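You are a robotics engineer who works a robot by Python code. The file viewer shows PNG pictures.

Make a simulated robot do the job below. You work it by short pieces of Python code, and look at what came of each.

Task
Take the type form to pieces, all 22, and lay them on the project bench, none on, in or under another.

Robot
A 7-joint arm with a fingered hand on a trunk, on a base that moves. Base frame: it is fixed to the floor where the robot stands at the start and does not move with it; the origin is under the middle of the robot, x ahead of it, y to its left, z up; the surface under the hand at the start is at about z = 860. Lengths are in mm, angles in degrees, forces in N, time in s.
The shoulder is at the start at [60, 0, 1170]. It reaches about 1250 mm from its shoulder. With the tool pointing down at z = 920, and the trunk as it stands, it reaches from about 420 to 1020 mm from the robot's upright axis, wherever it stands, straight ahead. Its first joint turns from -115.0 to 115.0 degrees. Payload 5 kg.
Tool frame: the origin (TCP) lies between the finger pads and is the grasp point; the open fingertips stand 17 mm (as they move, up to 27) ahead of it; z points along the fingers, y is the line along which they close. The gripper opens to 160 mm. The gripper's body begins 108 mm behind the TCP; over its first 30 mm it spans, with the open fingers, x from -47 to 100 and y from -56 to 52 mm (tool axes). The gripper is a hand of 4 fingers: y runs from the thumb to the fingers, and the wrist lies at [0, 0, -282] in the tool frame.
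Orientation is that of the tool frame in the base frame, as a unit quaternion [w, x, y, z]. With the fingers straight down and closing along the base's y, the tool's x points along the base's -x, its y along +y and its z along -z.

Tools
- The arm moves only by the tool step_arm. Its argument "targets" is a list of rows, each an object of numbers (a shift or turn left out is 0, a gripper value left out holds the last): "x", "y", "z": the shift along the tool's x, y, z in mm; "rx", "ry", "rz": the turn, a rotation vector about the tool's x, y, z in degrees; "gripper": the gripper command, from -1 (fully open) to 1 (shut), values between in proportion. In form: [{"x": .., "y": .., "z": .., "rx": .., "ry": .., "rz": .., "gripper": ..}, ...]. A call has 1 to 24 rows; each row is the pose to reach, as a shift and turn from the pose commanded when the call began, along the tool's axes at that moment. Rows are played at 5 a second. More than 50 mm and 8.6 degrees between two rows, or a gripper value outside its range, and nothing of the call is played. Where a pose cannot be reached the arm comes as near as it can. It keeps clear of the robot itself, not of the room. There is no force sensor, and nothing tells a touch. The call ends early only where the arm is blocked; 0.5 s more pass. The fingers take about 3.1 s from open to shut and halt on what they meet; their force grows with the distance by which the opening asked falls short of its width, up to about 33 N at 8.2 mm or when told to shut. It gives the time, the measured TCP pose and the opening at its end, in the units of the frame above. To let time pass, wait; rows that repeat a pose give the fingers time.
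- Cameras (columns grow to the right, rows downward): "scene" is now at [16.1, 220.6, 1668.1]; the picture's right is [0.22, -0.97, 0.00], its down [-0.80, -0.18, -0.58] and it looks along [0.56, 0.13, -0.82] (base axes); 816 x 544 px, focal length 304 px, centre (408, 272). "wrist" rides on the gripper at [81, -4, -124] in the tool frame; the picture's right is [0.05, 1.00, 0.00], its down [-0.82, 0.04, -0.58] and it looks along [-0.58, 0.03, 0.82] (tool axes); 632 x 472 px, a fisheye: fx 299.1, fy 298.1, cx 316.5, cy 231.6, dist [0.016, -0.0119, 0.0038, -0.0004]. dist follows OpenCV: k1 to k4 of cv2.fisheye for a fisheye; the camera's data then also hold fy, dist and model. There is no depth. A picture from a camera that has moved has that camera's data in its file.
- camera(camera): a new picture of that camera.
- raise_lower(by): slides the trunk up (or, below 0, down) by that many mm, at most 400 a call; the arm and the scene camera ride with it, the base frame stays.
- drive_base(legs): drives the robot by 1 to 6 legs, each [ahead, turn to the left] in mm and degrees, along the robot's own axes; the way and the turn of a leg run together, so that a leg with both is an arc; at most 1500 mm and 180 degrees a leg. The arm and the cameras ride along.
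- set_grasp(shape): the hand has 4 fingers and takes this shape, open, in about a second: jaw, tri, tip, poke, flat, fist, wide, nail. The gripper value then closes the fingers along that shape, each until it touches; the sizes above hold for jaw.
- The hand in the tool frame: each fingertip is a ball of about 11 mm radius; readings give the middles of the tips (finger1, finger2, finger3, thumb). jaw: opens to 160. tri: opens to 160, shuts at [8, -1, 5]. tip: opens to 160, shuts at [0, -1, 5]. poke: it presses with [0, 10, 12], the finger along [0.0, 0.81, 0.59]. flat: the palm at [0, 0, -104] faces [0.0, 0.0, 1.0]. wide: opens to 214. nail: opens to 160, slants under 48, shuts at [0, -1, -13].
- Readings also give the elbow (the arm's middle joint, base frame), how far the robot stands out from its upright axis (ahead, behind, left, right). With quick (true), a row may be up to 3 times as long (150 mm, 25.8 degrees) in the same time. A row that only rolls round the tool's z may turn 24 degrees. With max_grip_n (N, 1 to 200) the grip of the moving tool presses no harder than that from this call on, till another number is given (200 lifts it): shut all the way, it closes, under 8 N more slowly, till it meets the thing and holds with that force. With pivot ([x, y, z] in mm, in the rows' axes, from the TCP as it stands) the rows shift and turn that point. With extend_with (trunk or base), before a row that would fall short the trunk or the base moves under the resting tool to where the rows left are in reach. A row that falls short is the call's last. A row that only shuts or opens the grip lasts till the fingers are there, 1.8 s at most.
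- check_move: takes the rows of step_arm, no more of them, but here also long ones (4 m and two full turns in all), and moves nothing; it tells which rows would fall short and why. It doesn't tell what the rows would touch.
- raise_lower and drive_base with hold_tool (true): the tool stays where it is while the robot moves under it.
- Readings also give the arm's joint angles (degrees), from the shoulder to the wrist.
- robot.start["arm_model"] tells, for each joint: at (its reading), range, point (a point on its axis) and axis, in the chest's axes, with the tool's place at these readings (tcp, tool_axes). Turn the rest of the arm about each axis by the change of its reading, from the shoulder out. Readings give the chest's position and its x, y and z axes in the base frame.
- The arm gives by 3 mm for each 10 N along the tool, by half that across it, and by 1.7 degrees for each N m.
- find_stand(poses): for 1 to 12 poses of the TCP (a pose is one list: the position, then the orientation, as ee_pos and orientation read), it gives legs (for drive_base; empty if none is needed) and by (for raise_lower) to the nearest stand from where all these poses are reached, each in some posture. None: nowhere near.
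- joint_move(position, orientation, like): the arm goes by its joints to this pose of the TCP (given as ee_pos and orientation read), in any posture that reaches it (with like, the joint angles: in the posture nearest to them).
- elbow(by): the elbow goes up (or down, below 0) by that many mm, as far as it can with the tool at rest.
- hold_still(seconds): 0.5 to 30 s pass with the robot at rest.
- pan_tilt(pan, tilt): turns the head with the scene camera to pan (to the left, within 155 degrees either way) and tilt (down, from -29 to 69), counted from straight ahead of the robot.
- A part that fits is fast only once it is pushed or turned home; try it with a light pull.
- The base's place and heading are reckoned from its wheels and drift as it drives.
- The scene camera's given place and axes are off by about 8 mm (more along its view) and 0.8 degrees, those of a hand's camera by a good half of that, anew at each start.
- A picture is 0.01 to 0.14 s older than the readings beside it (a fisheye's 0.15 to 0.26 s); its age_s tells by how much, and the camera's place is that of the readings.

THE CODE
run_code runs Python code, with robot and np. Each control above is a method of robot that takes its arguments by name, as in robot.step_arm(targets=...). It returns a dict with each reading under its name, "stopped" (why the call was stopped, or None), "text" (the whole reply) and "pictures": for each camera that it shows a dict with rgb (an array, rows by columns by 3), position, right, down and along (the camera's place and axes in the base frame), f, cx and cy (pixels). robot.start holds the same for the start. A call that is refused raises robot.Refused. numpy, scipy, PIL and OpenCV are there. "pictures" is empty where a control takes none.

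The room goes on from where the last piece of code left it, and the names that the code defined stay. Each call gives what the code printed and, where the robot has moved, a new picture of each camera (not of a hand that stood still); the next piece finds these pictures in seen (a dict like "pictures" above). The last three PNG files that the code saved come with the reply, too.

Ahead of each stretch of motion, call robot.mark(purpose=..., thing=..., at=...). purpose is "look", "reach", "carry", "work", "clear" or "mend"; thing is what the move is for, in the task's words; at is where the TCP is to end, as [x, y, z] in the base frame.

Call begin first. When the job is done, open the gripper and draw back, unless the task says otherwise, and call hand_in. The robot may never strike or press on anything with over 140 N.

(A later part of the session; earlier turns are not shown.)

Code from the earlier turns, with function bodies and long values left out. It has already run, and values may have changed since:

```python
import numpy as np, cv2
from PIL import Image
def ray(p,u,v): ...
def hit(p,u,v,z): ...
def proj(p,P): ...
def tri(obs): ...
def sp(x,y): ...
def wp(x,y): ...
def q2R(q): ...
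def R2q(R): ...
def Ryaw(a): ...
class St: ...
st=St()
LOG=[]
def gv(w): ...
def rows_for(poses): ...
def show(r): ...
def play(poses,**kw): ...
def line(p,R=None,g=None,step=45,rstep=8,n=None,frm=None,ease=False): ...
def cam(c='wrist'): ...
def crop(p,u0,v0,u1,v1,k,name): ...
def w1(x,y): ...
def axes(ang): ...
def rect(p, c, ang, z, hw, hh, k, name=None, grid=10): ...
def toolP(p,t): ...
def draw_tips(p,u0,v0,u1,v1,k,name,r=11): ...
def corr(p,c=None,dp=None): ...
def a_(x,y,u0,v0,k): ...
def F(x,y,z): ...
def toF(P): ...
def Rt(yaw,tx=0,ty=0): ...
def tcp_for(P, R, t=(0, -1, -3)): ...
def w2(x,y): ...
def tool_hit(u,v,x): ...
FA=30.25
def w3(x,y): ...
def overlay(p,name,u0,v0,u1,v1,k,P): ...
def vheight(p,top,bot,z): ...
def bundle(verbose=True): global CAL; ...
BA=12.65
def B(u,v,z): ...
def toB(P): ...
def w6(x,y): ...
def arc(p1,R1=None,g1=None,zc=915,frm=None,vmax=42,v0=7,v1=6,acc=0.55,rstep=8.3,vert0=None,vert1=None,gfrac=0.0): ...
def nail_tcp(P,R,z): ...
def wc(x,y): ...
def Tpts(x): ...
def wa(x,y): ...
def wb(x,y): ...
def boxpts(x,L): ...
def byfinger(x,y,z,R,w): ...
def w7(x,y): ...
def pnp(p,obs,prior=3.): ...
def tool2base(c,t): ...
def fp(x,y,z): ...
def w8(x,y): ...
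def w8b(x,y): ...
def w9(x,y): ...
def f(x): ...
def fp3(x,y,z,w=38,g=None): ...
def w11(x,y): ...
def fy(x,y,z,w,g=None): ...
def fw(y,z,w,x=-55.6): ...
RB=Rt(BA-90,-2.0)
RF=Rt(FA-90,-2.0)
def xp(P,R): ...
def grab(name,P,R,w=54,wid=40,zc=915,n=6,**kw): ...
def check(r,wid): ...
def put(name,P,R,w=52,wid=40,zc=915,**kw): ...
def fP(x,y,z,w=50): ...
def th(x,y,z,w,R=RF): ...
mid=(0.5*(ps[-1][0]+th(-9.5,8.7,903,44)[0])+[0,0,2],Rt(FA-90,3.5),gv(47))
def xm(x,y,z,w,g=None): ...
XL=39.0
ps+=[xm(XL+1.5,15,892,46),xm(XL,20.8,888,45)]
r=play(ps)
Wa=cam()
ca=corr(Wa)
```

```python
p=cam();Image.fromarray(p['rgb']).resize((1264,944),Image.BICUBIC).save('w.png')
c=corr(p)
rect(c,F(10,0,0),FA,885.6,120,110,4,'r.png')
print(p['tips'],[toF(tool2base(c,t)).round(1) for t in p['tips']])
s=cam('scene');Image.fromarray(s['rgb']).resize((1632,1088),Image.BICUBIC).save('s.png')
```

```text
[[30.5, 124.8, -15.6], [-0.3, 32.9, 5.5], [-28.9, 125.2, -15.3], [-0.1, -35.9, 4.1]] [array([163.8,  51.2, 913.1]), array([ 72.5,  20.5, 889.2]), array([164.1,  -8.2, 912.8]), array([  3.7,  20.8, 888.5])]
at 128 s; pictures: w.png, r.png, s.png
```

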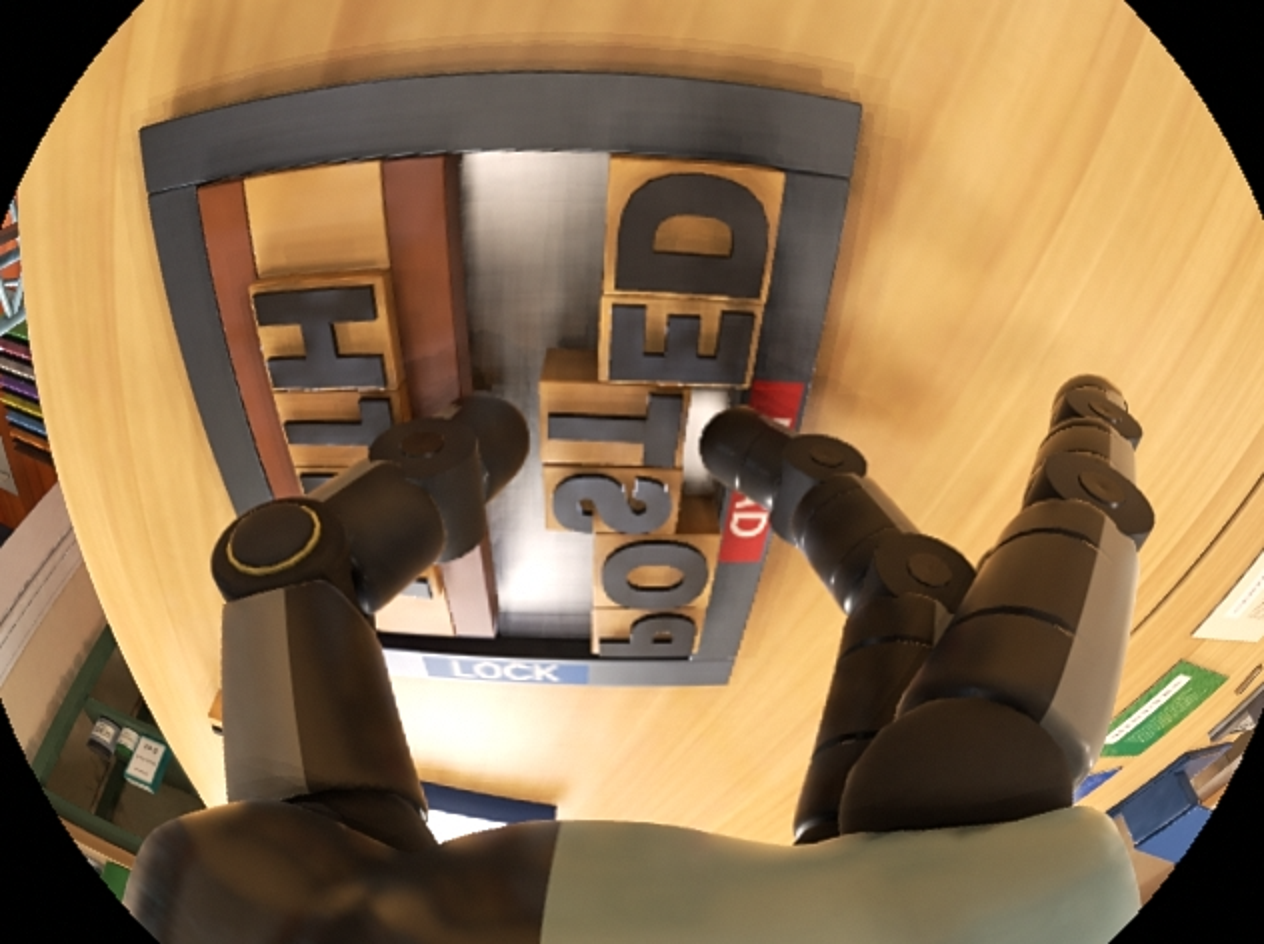

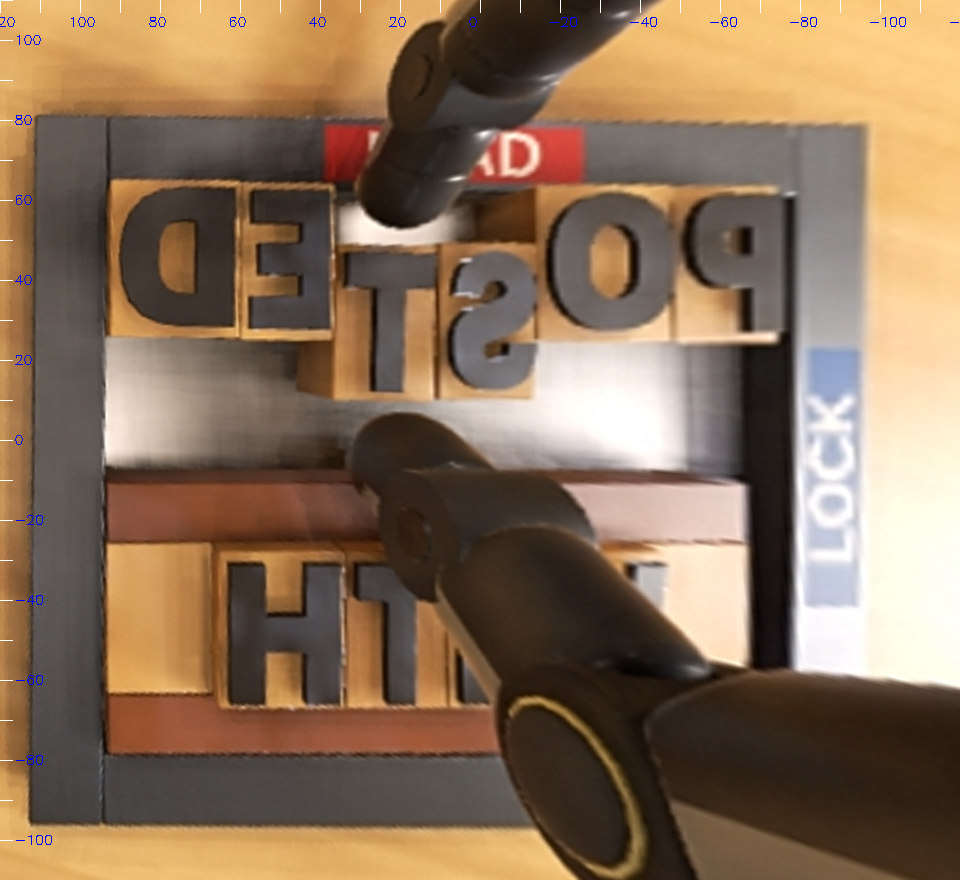

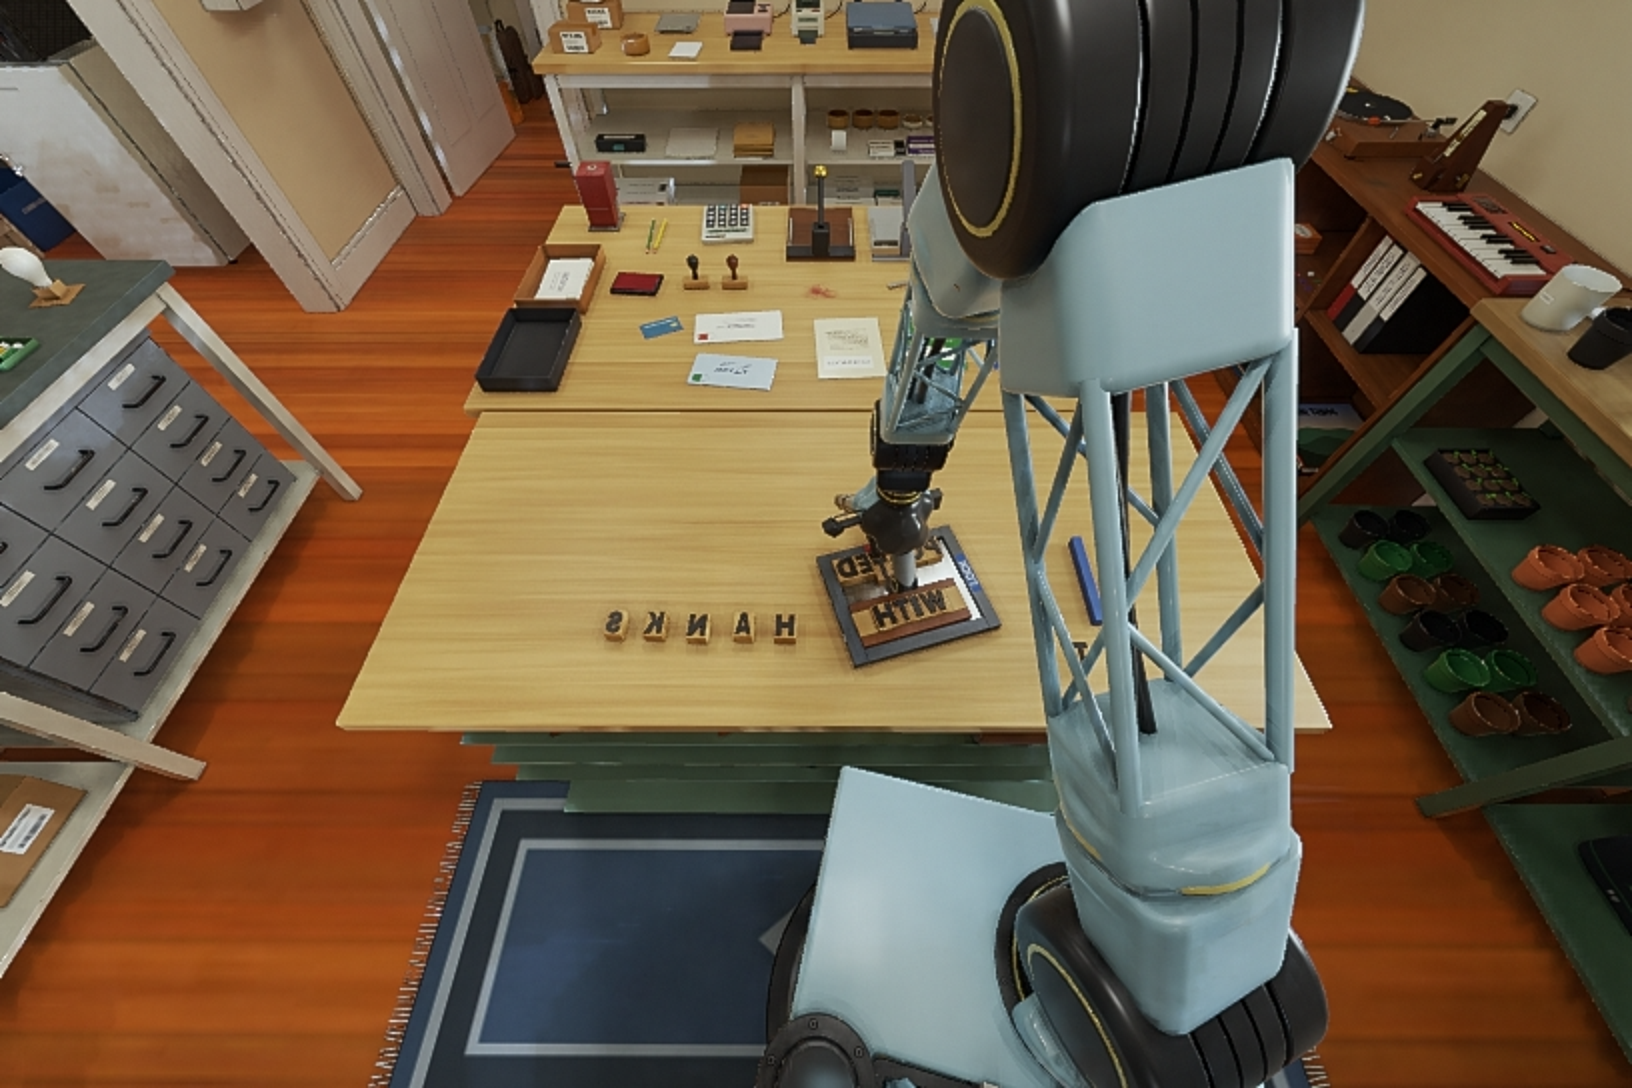

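```python
robot.mark(purpose='reach',thing='letter T (POSTED)',at=xm(40,20.8,882.5,38)[0].round(1).tolist())
r=play([xm(40,20.8,885,41),xm(40,20.8,882.5,38),xm(40,20.8,882.5,38,1)],max_grip_n=6);check(r,40)
robot.mark(purpose='carry',thing='letter T (POSTED)',at=xp(B(740,125,879.5),RB).round(1).tolist())
r=play([xm(40,20.8,z,0,1) for z in (888,896,907)]);check(r,40)
```

```text
t 129.5 pos [531.6, 237.0, 887.7] err [ 0.8  2.1 -0. ] rot err [-0.23  0.09 -0.1 ] open 38.0 stop None
  gap 34.5
t 130.6 pos [530.3, 235.6, 914.0] err [-0.5  0.7  1.8] rot err [-0.07  0.14 -0.09] open 38.2 stop None
  gap 34.5
at 131 s; pictures: scene, wrist
```

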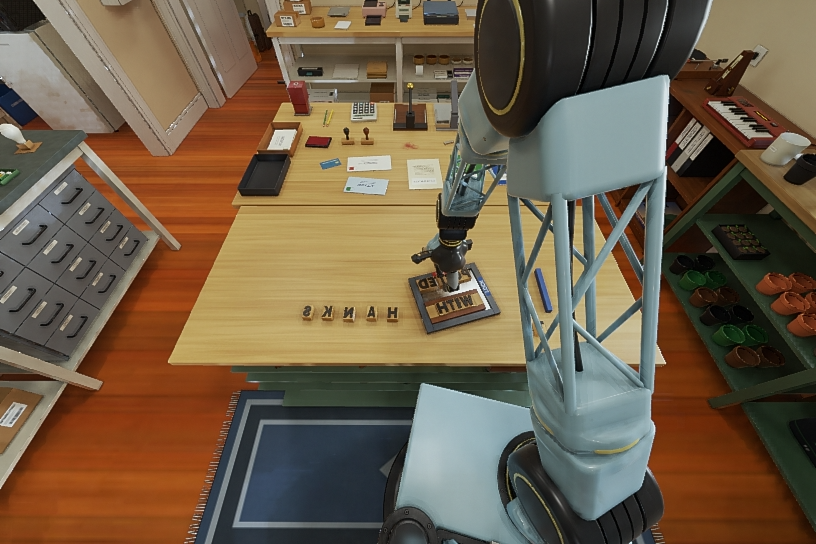

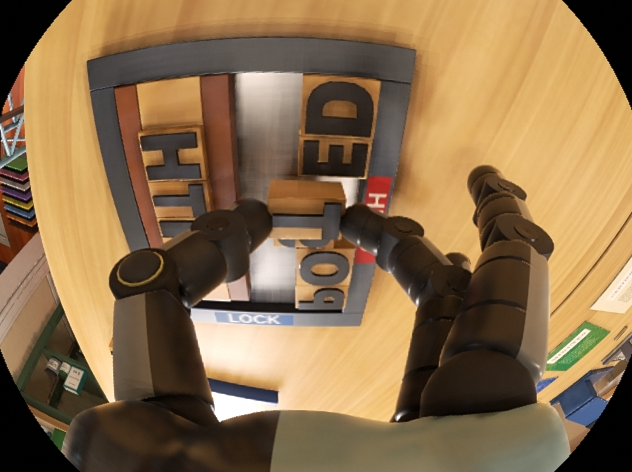

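```python
p=cam();crop(p,220,130,420,330,5,'w.png');c=corr(p)
def drawbox(c,cen,ang,dims,im,u0,v0,k,col=(0,255,0)):
    X,Y=axes(ang);Z=np.array([0,0,1.])
    import itertools
    pts={s:cen+s[0]*dims[0]/2*X+s[1]*dims[1]/2*Y+s[2]*dims[2]/2*Z for s in itertools.product((-1,1),repeat=3)}
    for a in pts:
        for b in pts:
            if sum(x!=y for x,y in zip(a,b))==1 and a<b:
                ua=proj(c,pts[a]);ub=proj(c,pts[b])
                cv2.line(im,(int((ua[0]+.5-u0)*k),int((ua[1]+.5-v0)*k)),(int((ub[0]+.5-u0)*k),int((ub[1]+.5-v0)*k)),col,1)
im=np.array(Image.open('w.png'))
tp=[tool2base(c,t) for t in p['tips']];print([toF(t).round(1) for t in tp])
mid=(tp[1]+tp[3])/2
drawbox(c,mid+[0,0,-9.3],FA,(40,26,20.4),im,220,130,5);Image.fromarray(im).save('w2.png')
```

```text
[array([134.8,  50.6, 911.1]), array([ 66.3,  21.4, 908.3]), array([134.7,  -8.9, 910. ]), array([  9.8,  21.3, 908.6])]
at 131 s; pictures: w.png, w2.png
```

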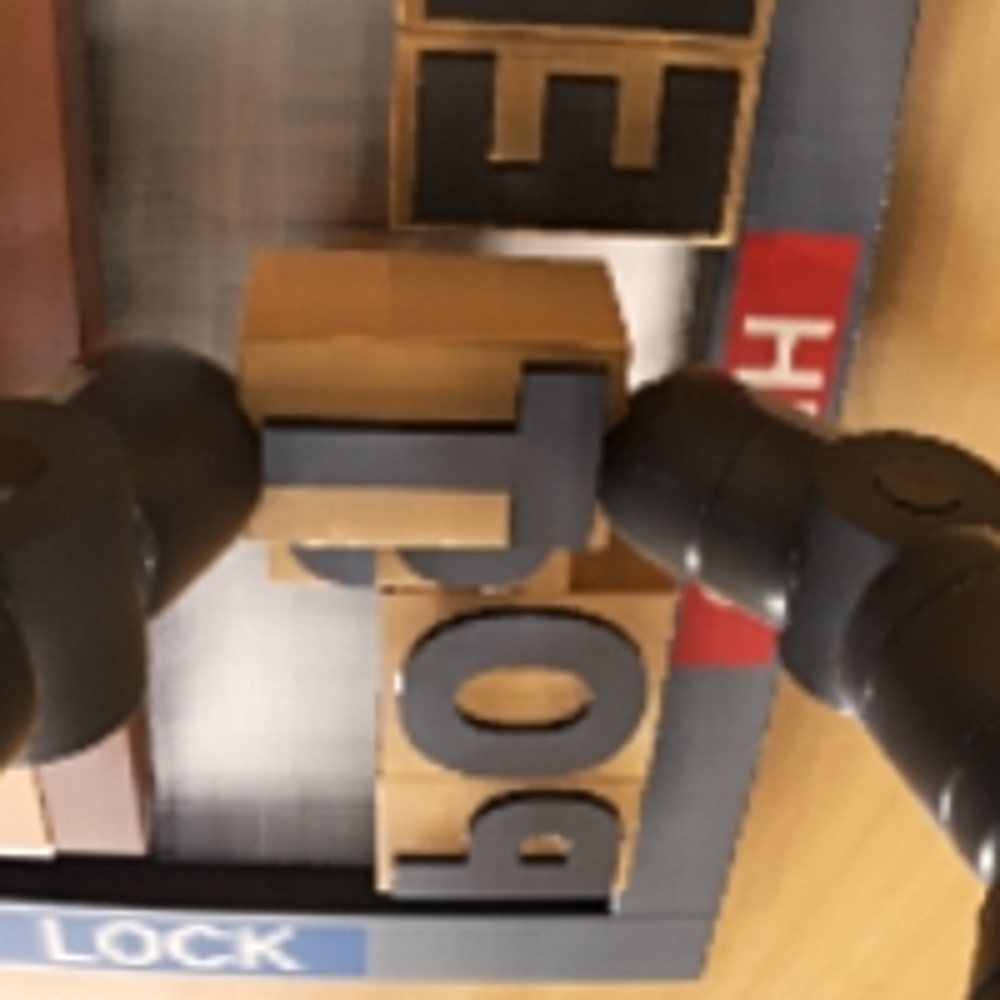

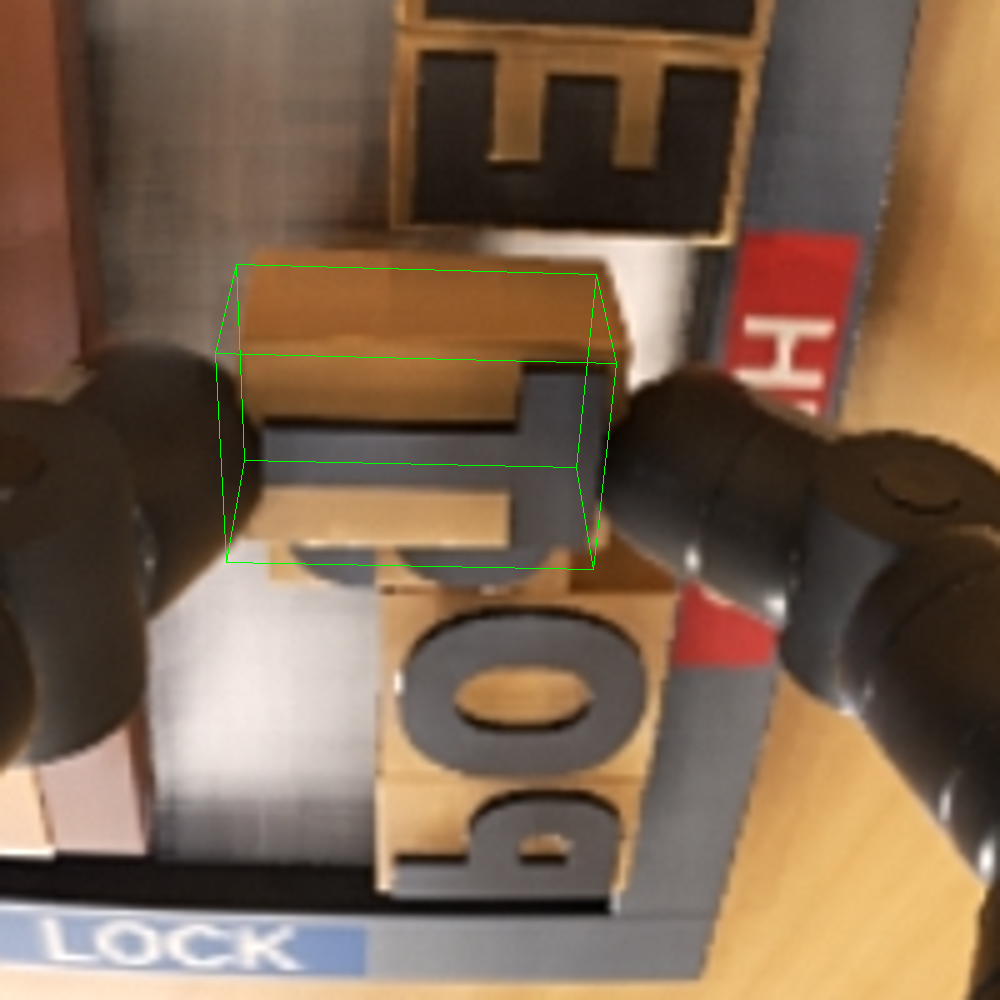

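```python
put('letter T (POSTED)',B(740,125,880),RB,w=50,wid=40,zc=922)
p=cam();crop(p,170,100,470,360,4,'w.png')
P=xm(39.7,-3.6,889,45)
robot.mark(purpose='reach',thing='letter S (POSTED)',at=xm(39.7,-3.6,882.5,38)[0].round(1).tolist())
r=play(arc(P[0],RF,P[2],zc=918,gfrac=0.3))
p=cam();c=corr(p);rect(c,F(10,0,0),FA,883.4,120,110,4,'r.png');print([toF(tool2base(c,t)).round(1) for t in p['tips']])
```

```text
t 132.9 pos [696.8, 284.9, 886.8] err [1.1 0.7 1.6] rot err [-0.03 -0.29  0.1 ] open 38.2 stop None
  gap 34.5
t 134.6 pos [696.9, 285.0, 886.9] err [1.2 0.8 1.7] rot err [-0.1  -0.38  0.1 ] open 51.0 stop None
t 136.9 pos [543.3, 214.8, 894.9] err [0.5 1.1 0.7] rot err [ 0.03  0.08 -0.15] open 45.7 stop None
[array([164.8,  26.8, 914.2]), array([ 74.2,  -2.4, 890.2]), array([155.9, -32.7, 905.6]), array([  6.2,  -2.1, 890.2])]
at 137 s; pictures: scene, wrist, w.png, r.png
```

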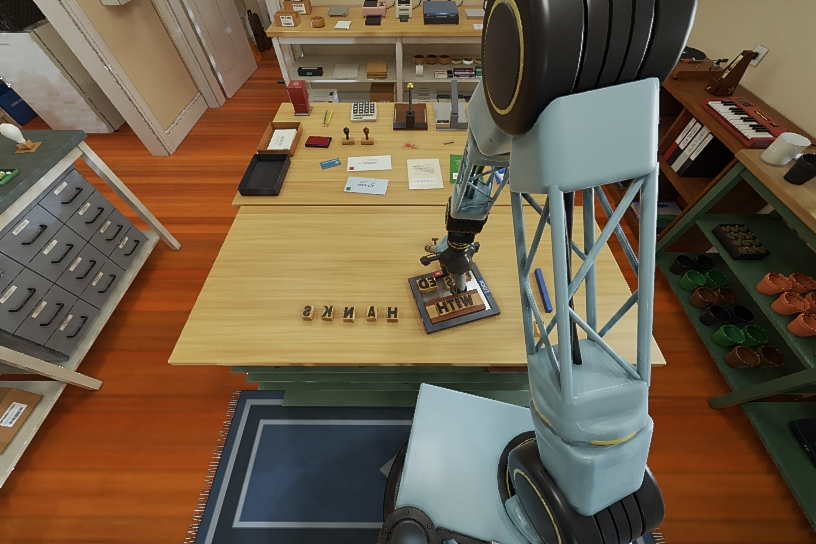

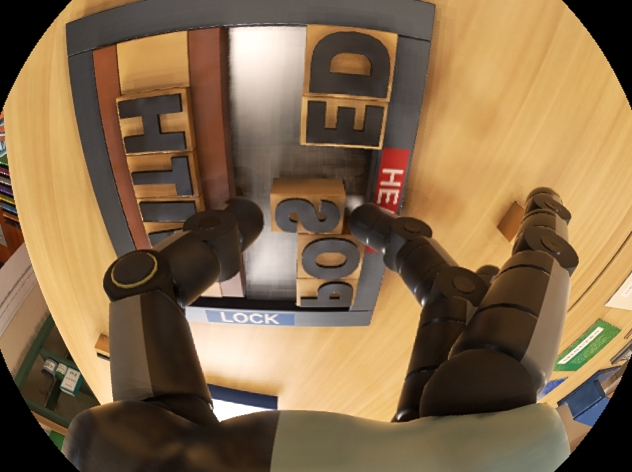

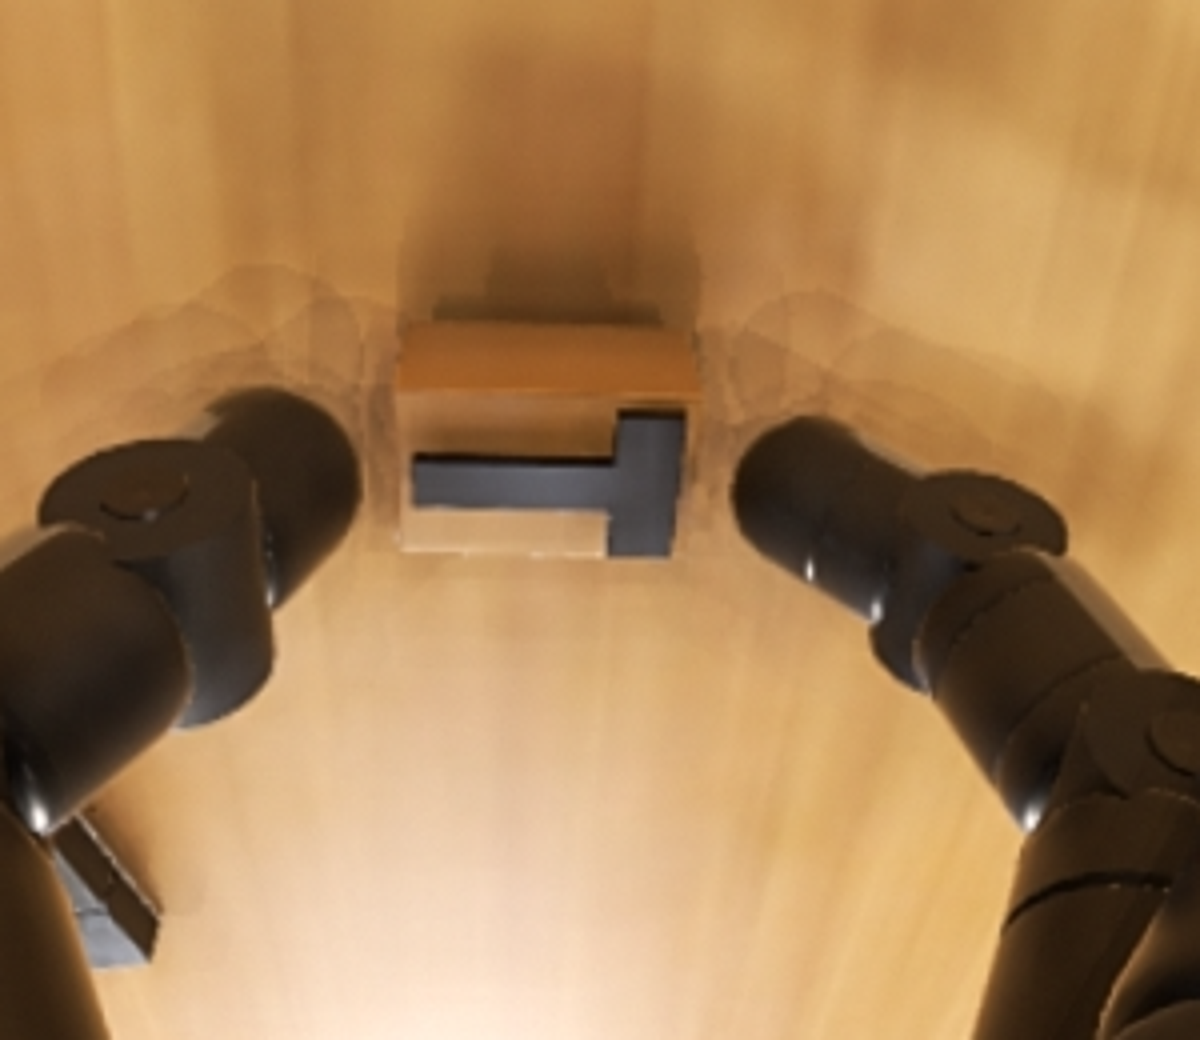

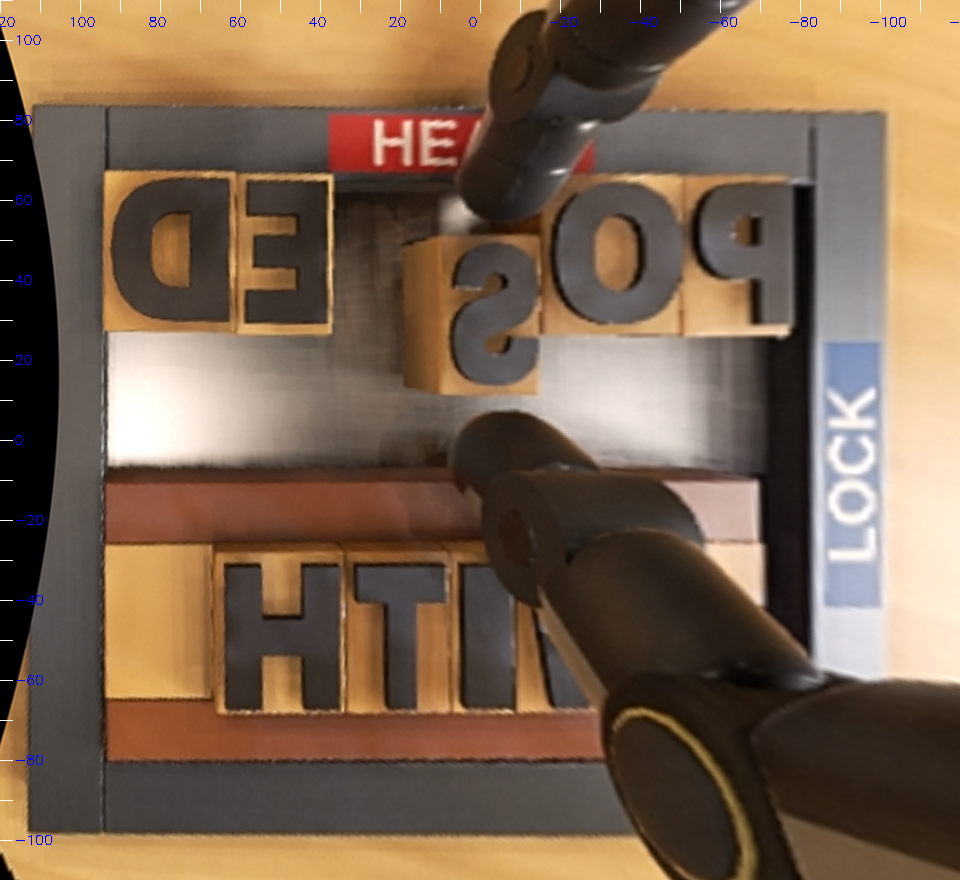

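```python
def take_out(name,x,y,zg=882.5,wid=40):
    r=play([xm(x,y,zg+2.5,wid+1),xm(x,y,zg,wid-2),xm(x,y,zg,wid-2,1)],max_grip_n=6);return check(r,wid)
take_out('S',40.3,-3.6)
put('letter S (POSTED)',B(740,70,879.3),RB,w=50,wid=40,zc=925,vert0=24)
p=cam();crop(p,170,100,470,360,3,'w.png')
P=xm(52.8,-34.5,889.3,54)
robot.mark(purpose='reach',thing='letter O (POSTED)',at=xm(39,-34.5,882.5,38)[0].round(1).tolist())
r=play(arc(P[0],RF,P[2],zc=918,gfrac=0.1))
p=cam();c=corr(p);rect(c,F(10,0,0),FA,883.4,120,110,4,'r.png');print([toF(tool2base(c,t)).round(1) for t in p['tips']])
```

```text
t 138.3 pos [544.9, 214.7, 888.9] err [1.6 0.7 1.2] rot err [ 0.03  0.08 -0.15] open 35.1 stop None
  gap 33.6
t 140.9 pos [708.2, 231.5, 885.2] err [0.5 0.9 0.7] rot err [ 0.21 -0.18 -0.06] open 31.9 stop None
  gap 30.9
Traceback (most recent call last):
  File "code71", line 4, in <module>
    put('letter S (POSTED)',B(740,70,879.3),RB,w=50,wid=40,zc=925,vert0=24)
    ~~~^^^^^^^^^^^^^^^^^^^^^^^^^^^^^^^^^^^^^^^^^^^^^^^^^^^^^^^^^^^^^^^^^^^^
  File "code59", line 16, in put
    r=play(a);check(r,wid)
              ~~~~~^^^^^^^
  File "code59", line 11, in check
    if not wid-6.5<gap<wid+2: raise RuntimeError('grip not as expected')
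                              ^^^^^^^^^^^^^^^^^^^^^^^^^^^^^^^^^^^^^^^^^^
RuntimeError: grip not as expected
at 141 s; pictures: scene, wrist
```

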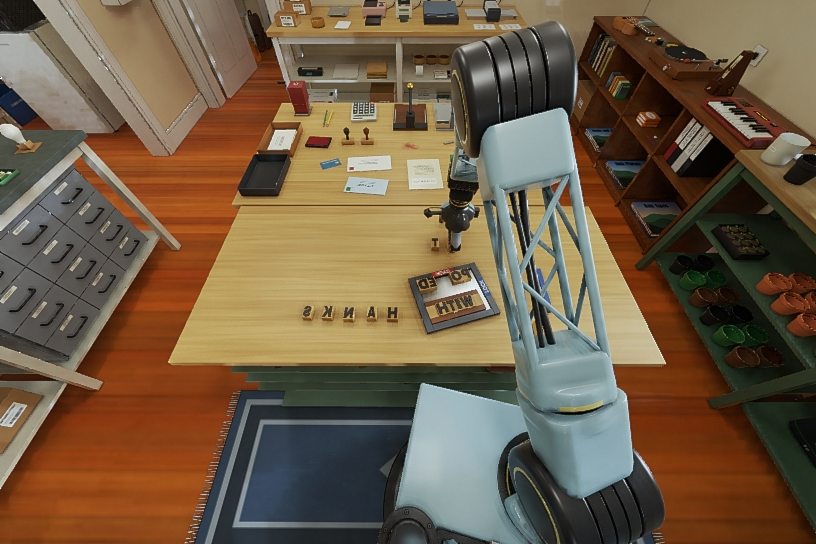

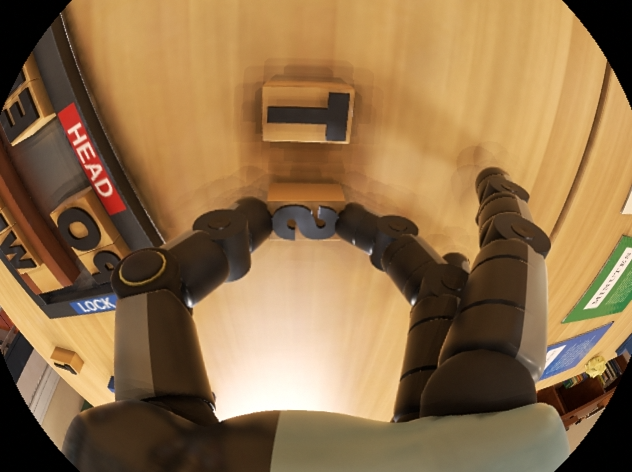

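```python
p=cam();crop(p,220,130,420,330,5,'w.png');c=corr(p)
im=np.array(Image.open('w.png'))
tp=[tool2base(c,t) for t in p['tips']];print([toB(t).round(1) for t in tp],p['tips'])
mid=(tp[1]+tp[3])/2;mid[2]=870.2
drawbox(c,mid,BA,(40,24.7,20.4),im,220,130,5);Image.fromarray(im).save('w.png')
for r in LOG[-5:]: print(r['fingertips'])
```

```text
[array([841.8, 100.6, 884.8]), array([765.7,  71. , 878.7]), array([835.8,  40.8, 883.3]), array([712.7,  70.3, 878.9])] [[29.9, 100.0, 3.2], [0.2, 23.7, 6.3], [-29.9, 94.0, 4.2], [-0.6, -29.2, 4.1]]
[[29.3, 94.4, 3.8], [0.0, 25.9, 4.5], [-30.2, 94.3, 5.0], [-0.2, -30.6, 2.4]]
[[29.0, 121.4, -11.8], [-0.8, 34.9, 5.5], [-30.7, 123.2, -13.3], [0.8, -37.3, 3.8]]
[[29.3, 124.4, -15.1], [0.0, 33.1, 5.9], [-30.2, 115.3, -6.9], [0.2, -34.8, 3.6]]
[[30.5, 107.4, -2.1], [-0.3, 25.4, 4.7], [-29.9, 108.4, -2.0], [-1.1, -30.2, 3.2]]
[[29.9, 100.0, 3.2], [0.2, 23.7, 6.3], [-29.9, 94.0, 4.2], [-0.6, -29.2, 4.1]]
at 141 s; pictures: w.png
```

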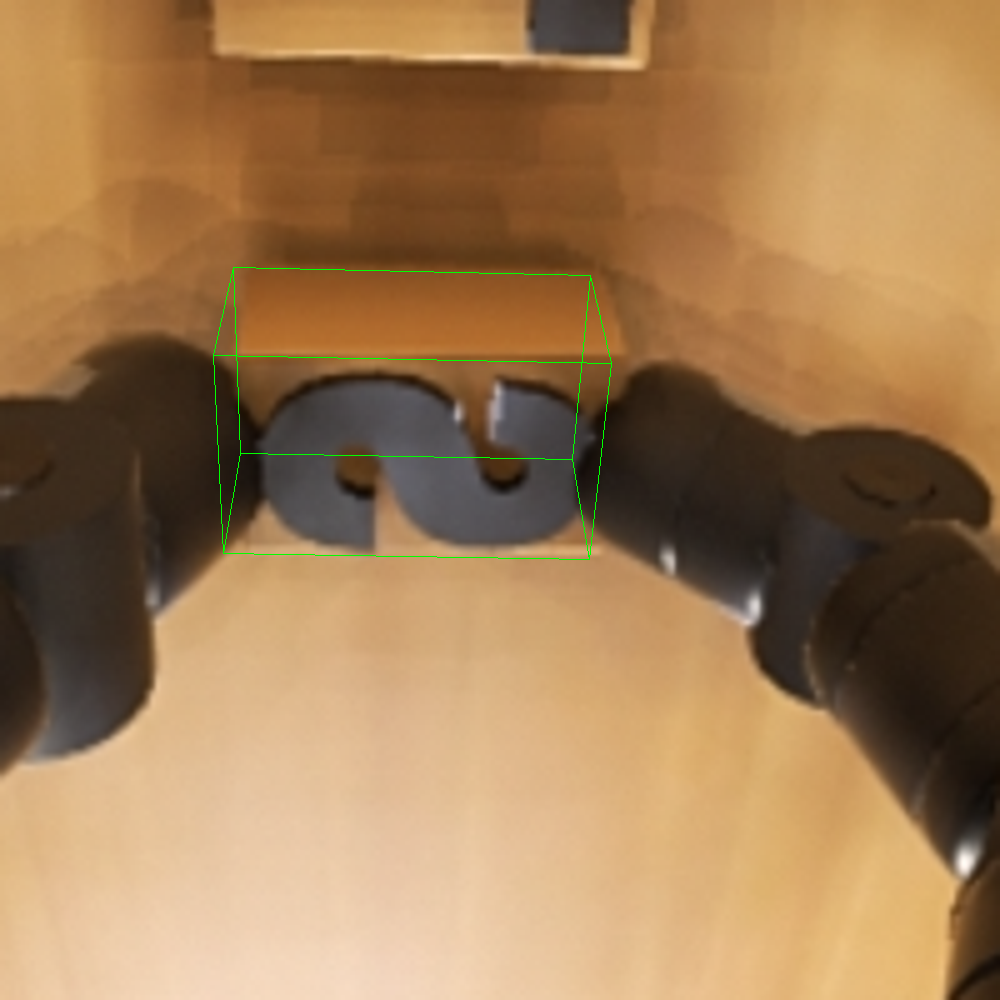

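```python
robot.mark(purpose='clear',thing='letter S (POSTED)',at=st.p.round(1).tolist())
play([(st.p,st.R,gv(52))])
P=xm(52.8,-34.5,889.3,54)
robot.mark(purpose='reach',thing='letter O (POSTED)',at=xm(39,-34.5,882.5,38)[0].round(1).tolist())
r=play(arc(P[0],RF,P[2],zc=918,gfrac=0.1))
p=cam();c=corr(p);rect(c,F(10,0,0),FA,883.4,120,110,4,'r.png');print([toF(tool2base(c,t)).round(1) for t in p['tips']])
```

```text
t 142.6 pos [708.1, 231.6, 885.1] err [0.4 1.  0.6] rot err [ 0.21 -0.18 -0.06] open 52.0 stop None
t 144.9 pos [570.4, 192.3, 894.7] err [ 0.7 -1.3  0.2] rot err [-0.18 -0.06 -0.16] open 53.8 stop None
[array([177.3,  -4.1, 911.8]), array([ 90.4, -34.5, 888.8]), array([177.2, -63.5, 912.6]), array([ 13.5, -34. , 889.1])]
at 145 s; pictures: scene, wrist, r.png
```

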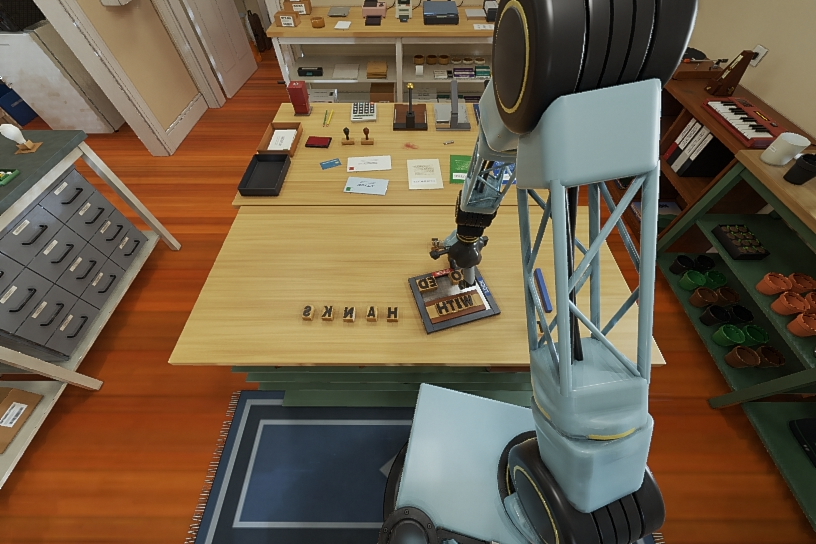

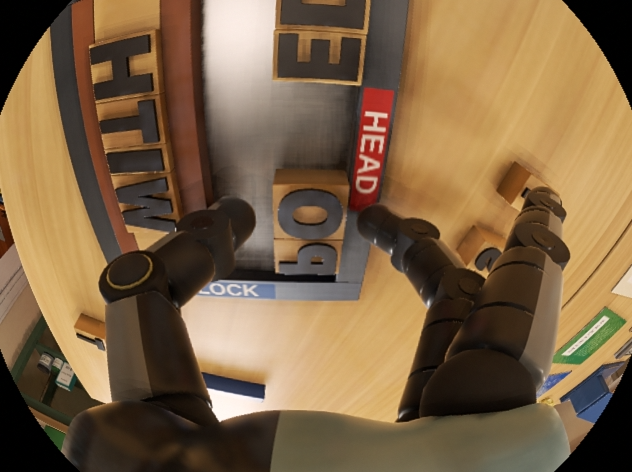

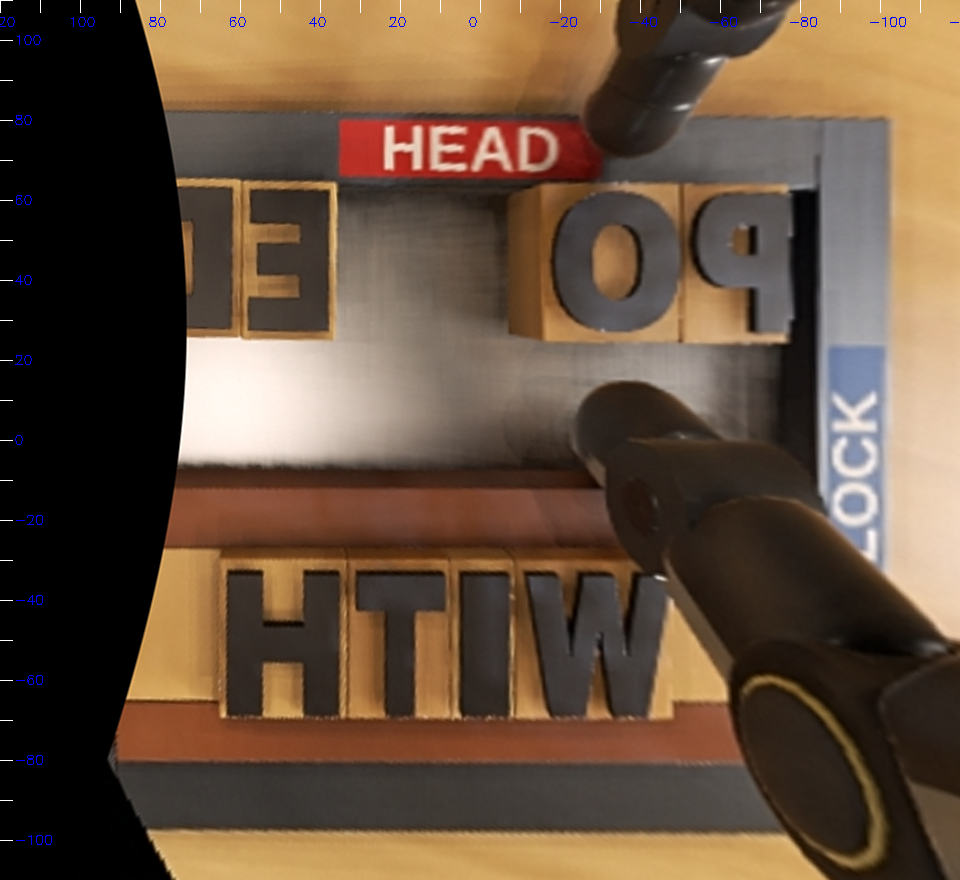

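```python
def rake(name,y,x0=39.0):
    robot.mark(purpose='reach',thing=name,at=xm(x0,y,882.5,38)[0].round(1).tolist())
    ps=[xm(45,y,889.3,48),xm(x0-1.5,y,889,43),xm(x0-1,y,886,41),xm(x0,y,882.5,39),xm(x0,y,882.5,39,1)]
    return play(ps,max_grip_n=5)
r=rake('letter O (POSTED)',-33.3);print(r['fingertips'])
p=cam();c=corr(p);rect(c,F(10,0,0),FA,883.4,120,110,4,'r.png');print([toF(tool2base(c,t)).round(1) for t in p['tips']])
```

```text
t 146.7 pos [559.0, 189.3, 889.8] err [1.8 1.7 2.1] rot err [-0.18 -0.06 -0.16] open 38.7 stop None
[[29.9, 101.9, 0.8], [-0.1, 27.1, 4.3], [-29.7, 106.2, 0.4], [0.0, -32.1, 3.7]]
[array([142.9,  -2.5, 891.1]), array([ 68.2, -32.3, 885.3]), array([147.1, -62.1, 891.8]), array([  9. , -32.1, 884. ])]
at 147 s; pictures: scene, wrist, r.png
```

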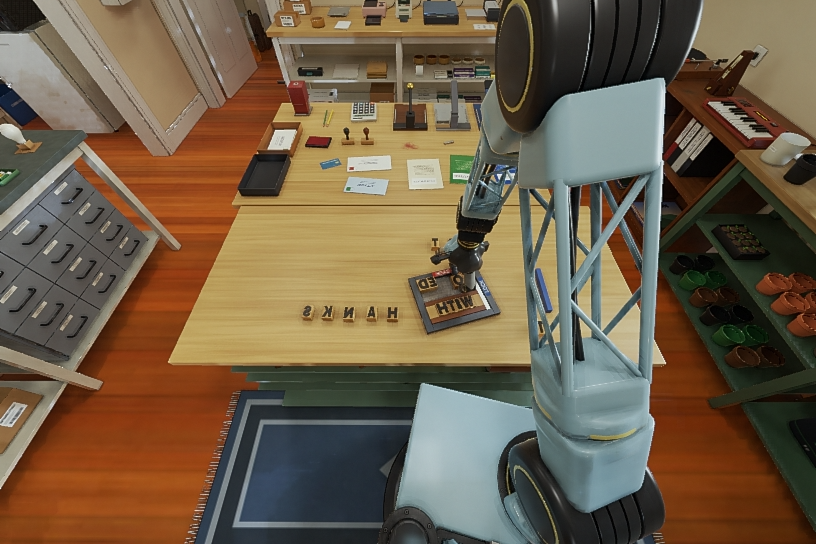

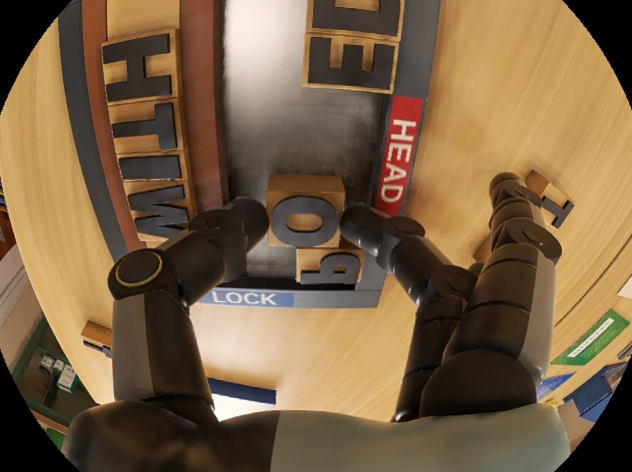

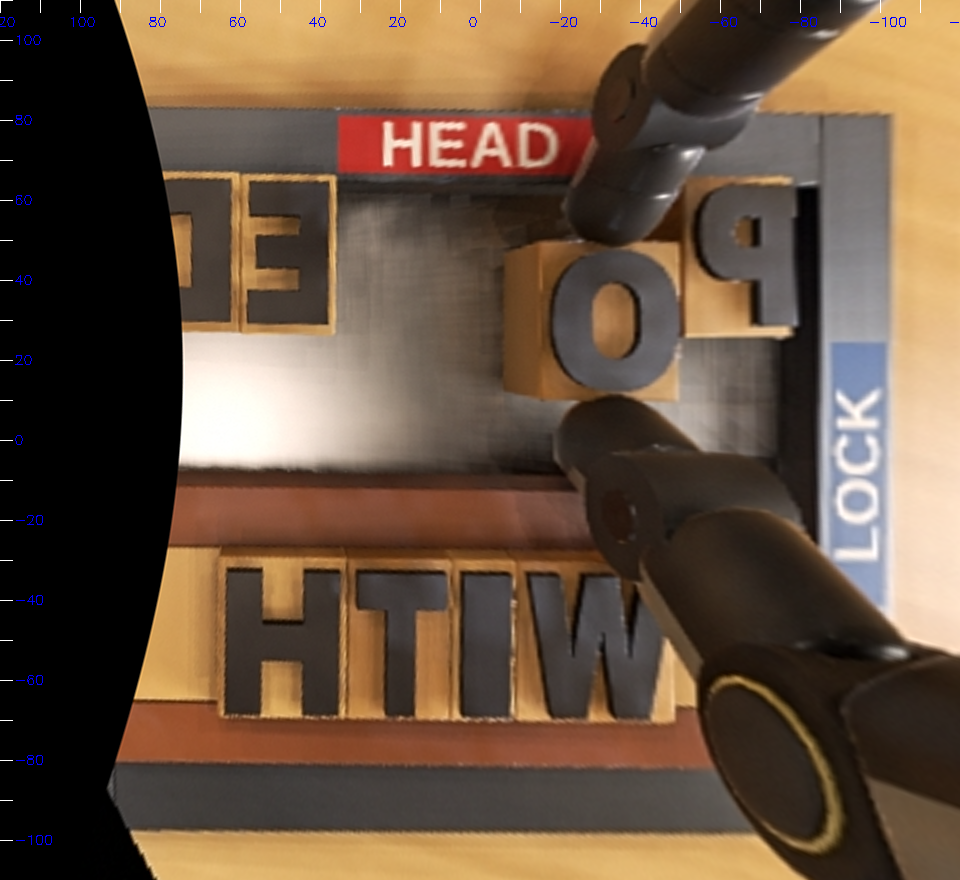

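```python
def check(r,wid):
    t=r['fingertips'];gap=t[1][1]-t[3][1]-22
    print('  gap',round(gap,1))
    if not wid-10.5<gap<wid+2: raise RuntimeError('grip not as expected')
    return r
put('letter O (POSTED)',B(742,10,880),RB,w=52,wid=40,zc=925,vert0=24)
p=cam();crop(p,170,100,470,360,3,'w.png')
def to_rake(name,y):
    P=xm(52.8,y,889.3,54)
    robot.mark(purpose='reach',thing=name,at=xm(39,y,882.5,38)[0].round(1).tolist())
    return play(arc(P[0],RF,P[2],zc=918,gfrac=0.1))
to_rake('letter P (POSTED)',-65)
p=cam();c=corr(p);rect(c,F(10,-30,0),FA,883.4,90,110,4,'r.png');print([toF(tool2base(c,t)).round(1) for t in p['tips']])
```

```text
t 149.1 pos [723.2, 173.8, 886.1] err [0.4 1.3 0.9] rot err [-0.03 -0.29 -0.06] open 38.1 stop None
  gap 37.0
t 150.7 pos [723.1, 173.8, 886.4] err [0.3 1.3 1.2] rot err [-0.03 -0.29 -0.06] open 52.3 stop None
t 152.9 pos [586.2, 167.6, 895.3] err [1.1 0.4 0.8] rot err [-0.07  0.14 -0.25] open 53.7 stop None
[array([177.3, -33.8, 911.5]), array([ 91.7, -63.6, 890.3]), array([176.2, -94. , 912.8]), array([ 16.3, -63.7, 890.2])]
at 153 s; pictures: scene, wrist, w.png, r.png
```

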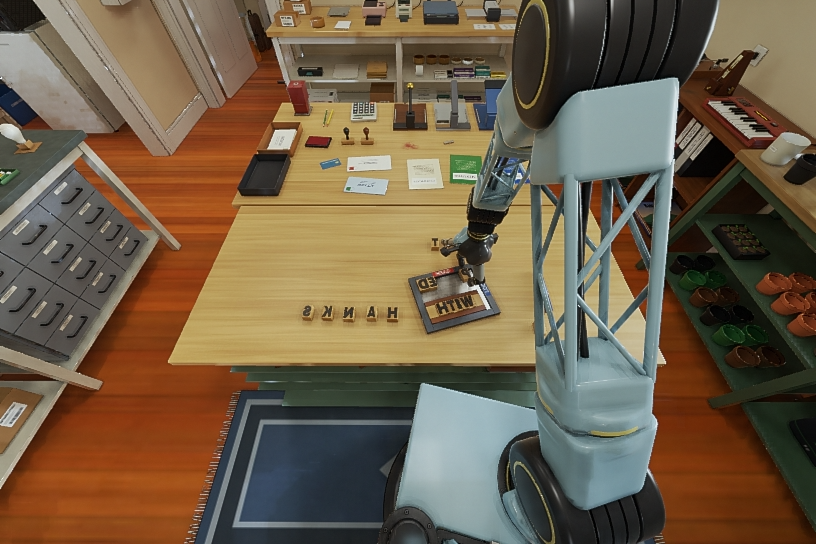

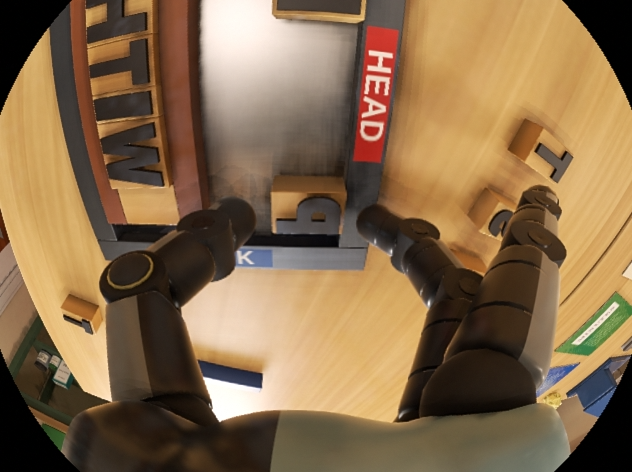

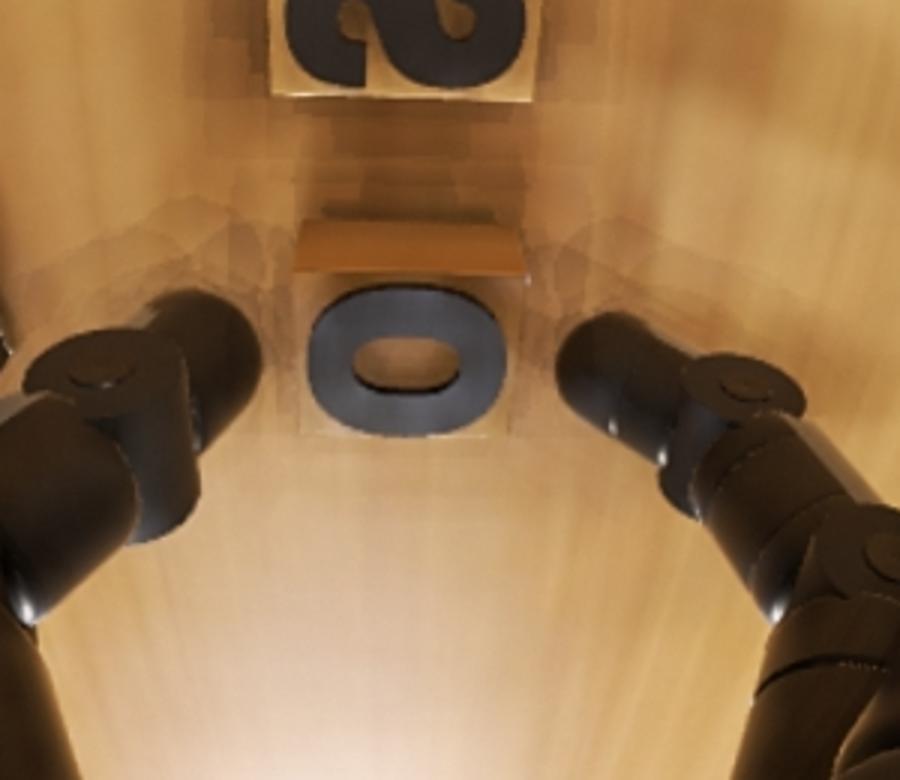

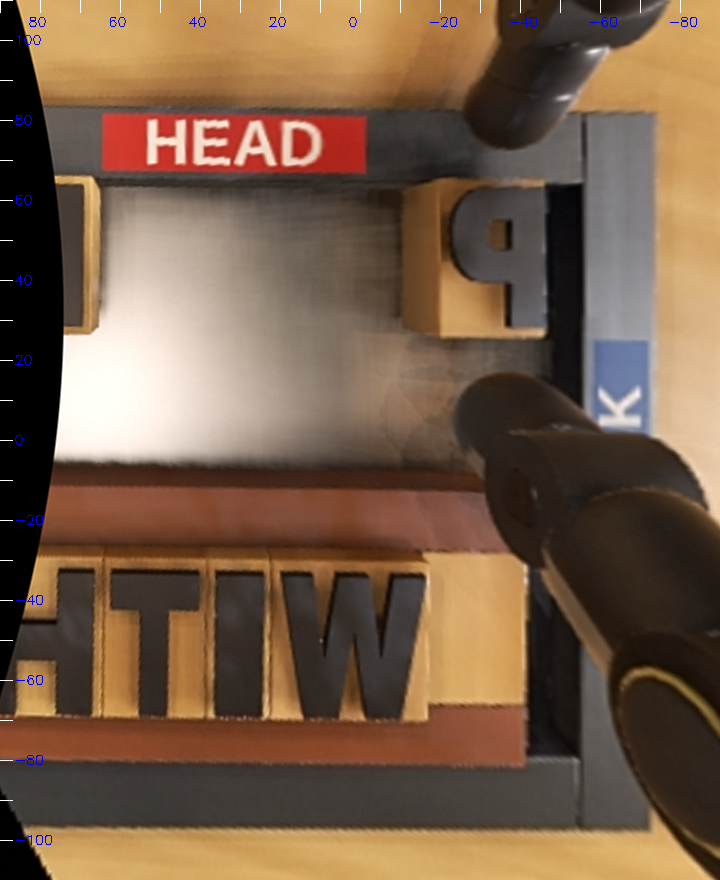

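```python
r=rake('letter P (POSTED)',-65,38.5);check(r,40)
put('letter P (POSTED)',B(742,-50,880),RB,w=52,wid=40,zc=920,vert0=20)
p=cam();crop(p,170,100,470,360,3,'w.png')
to_rake('letter E (POSTED)',47)
p=cam();c=corr(p);rect(c,F(10,30,0),FA,883.4,90,110,4,'r.png');print([toF(tool2base(c,t)).round(1) for t in p['tips']])
```

```text
t 154.7 pos [572.7, 161.0, 888.6] err [-0.   1.   0.9] rot err [-0.07  0.14 -0.25] open 39.6 stop None
  gap 37.0
t 156.9 pos [737.4, 114.6, 885.0] err [ 1.5  0.7 -0.2] rot err [ 0.19 -0.02  0.11] open 39.6 stop None
  gap 37.0
t 158.6 pos [737.1, 114.8, 885.2] err [ 1.2  0.9 -0. ] rot err [ 0.19 -0.02  0.11] open 53.1 stop None
t 161.3 pos [529.8, 265.7, 894.6] err [1.2 1.7 0.1] rot err [ 0.17 -0.14  0.01] open 53.2 stop None
[array([176.8,  78.2, 912.5]), array([ 92.5,  48.9, 890.1]), array([175.7,  18.5, 912. ]), array([ 16.2,  48.6, 889.5])]
at 161 s; pictures: scene, wrist, w.png, r.png
```

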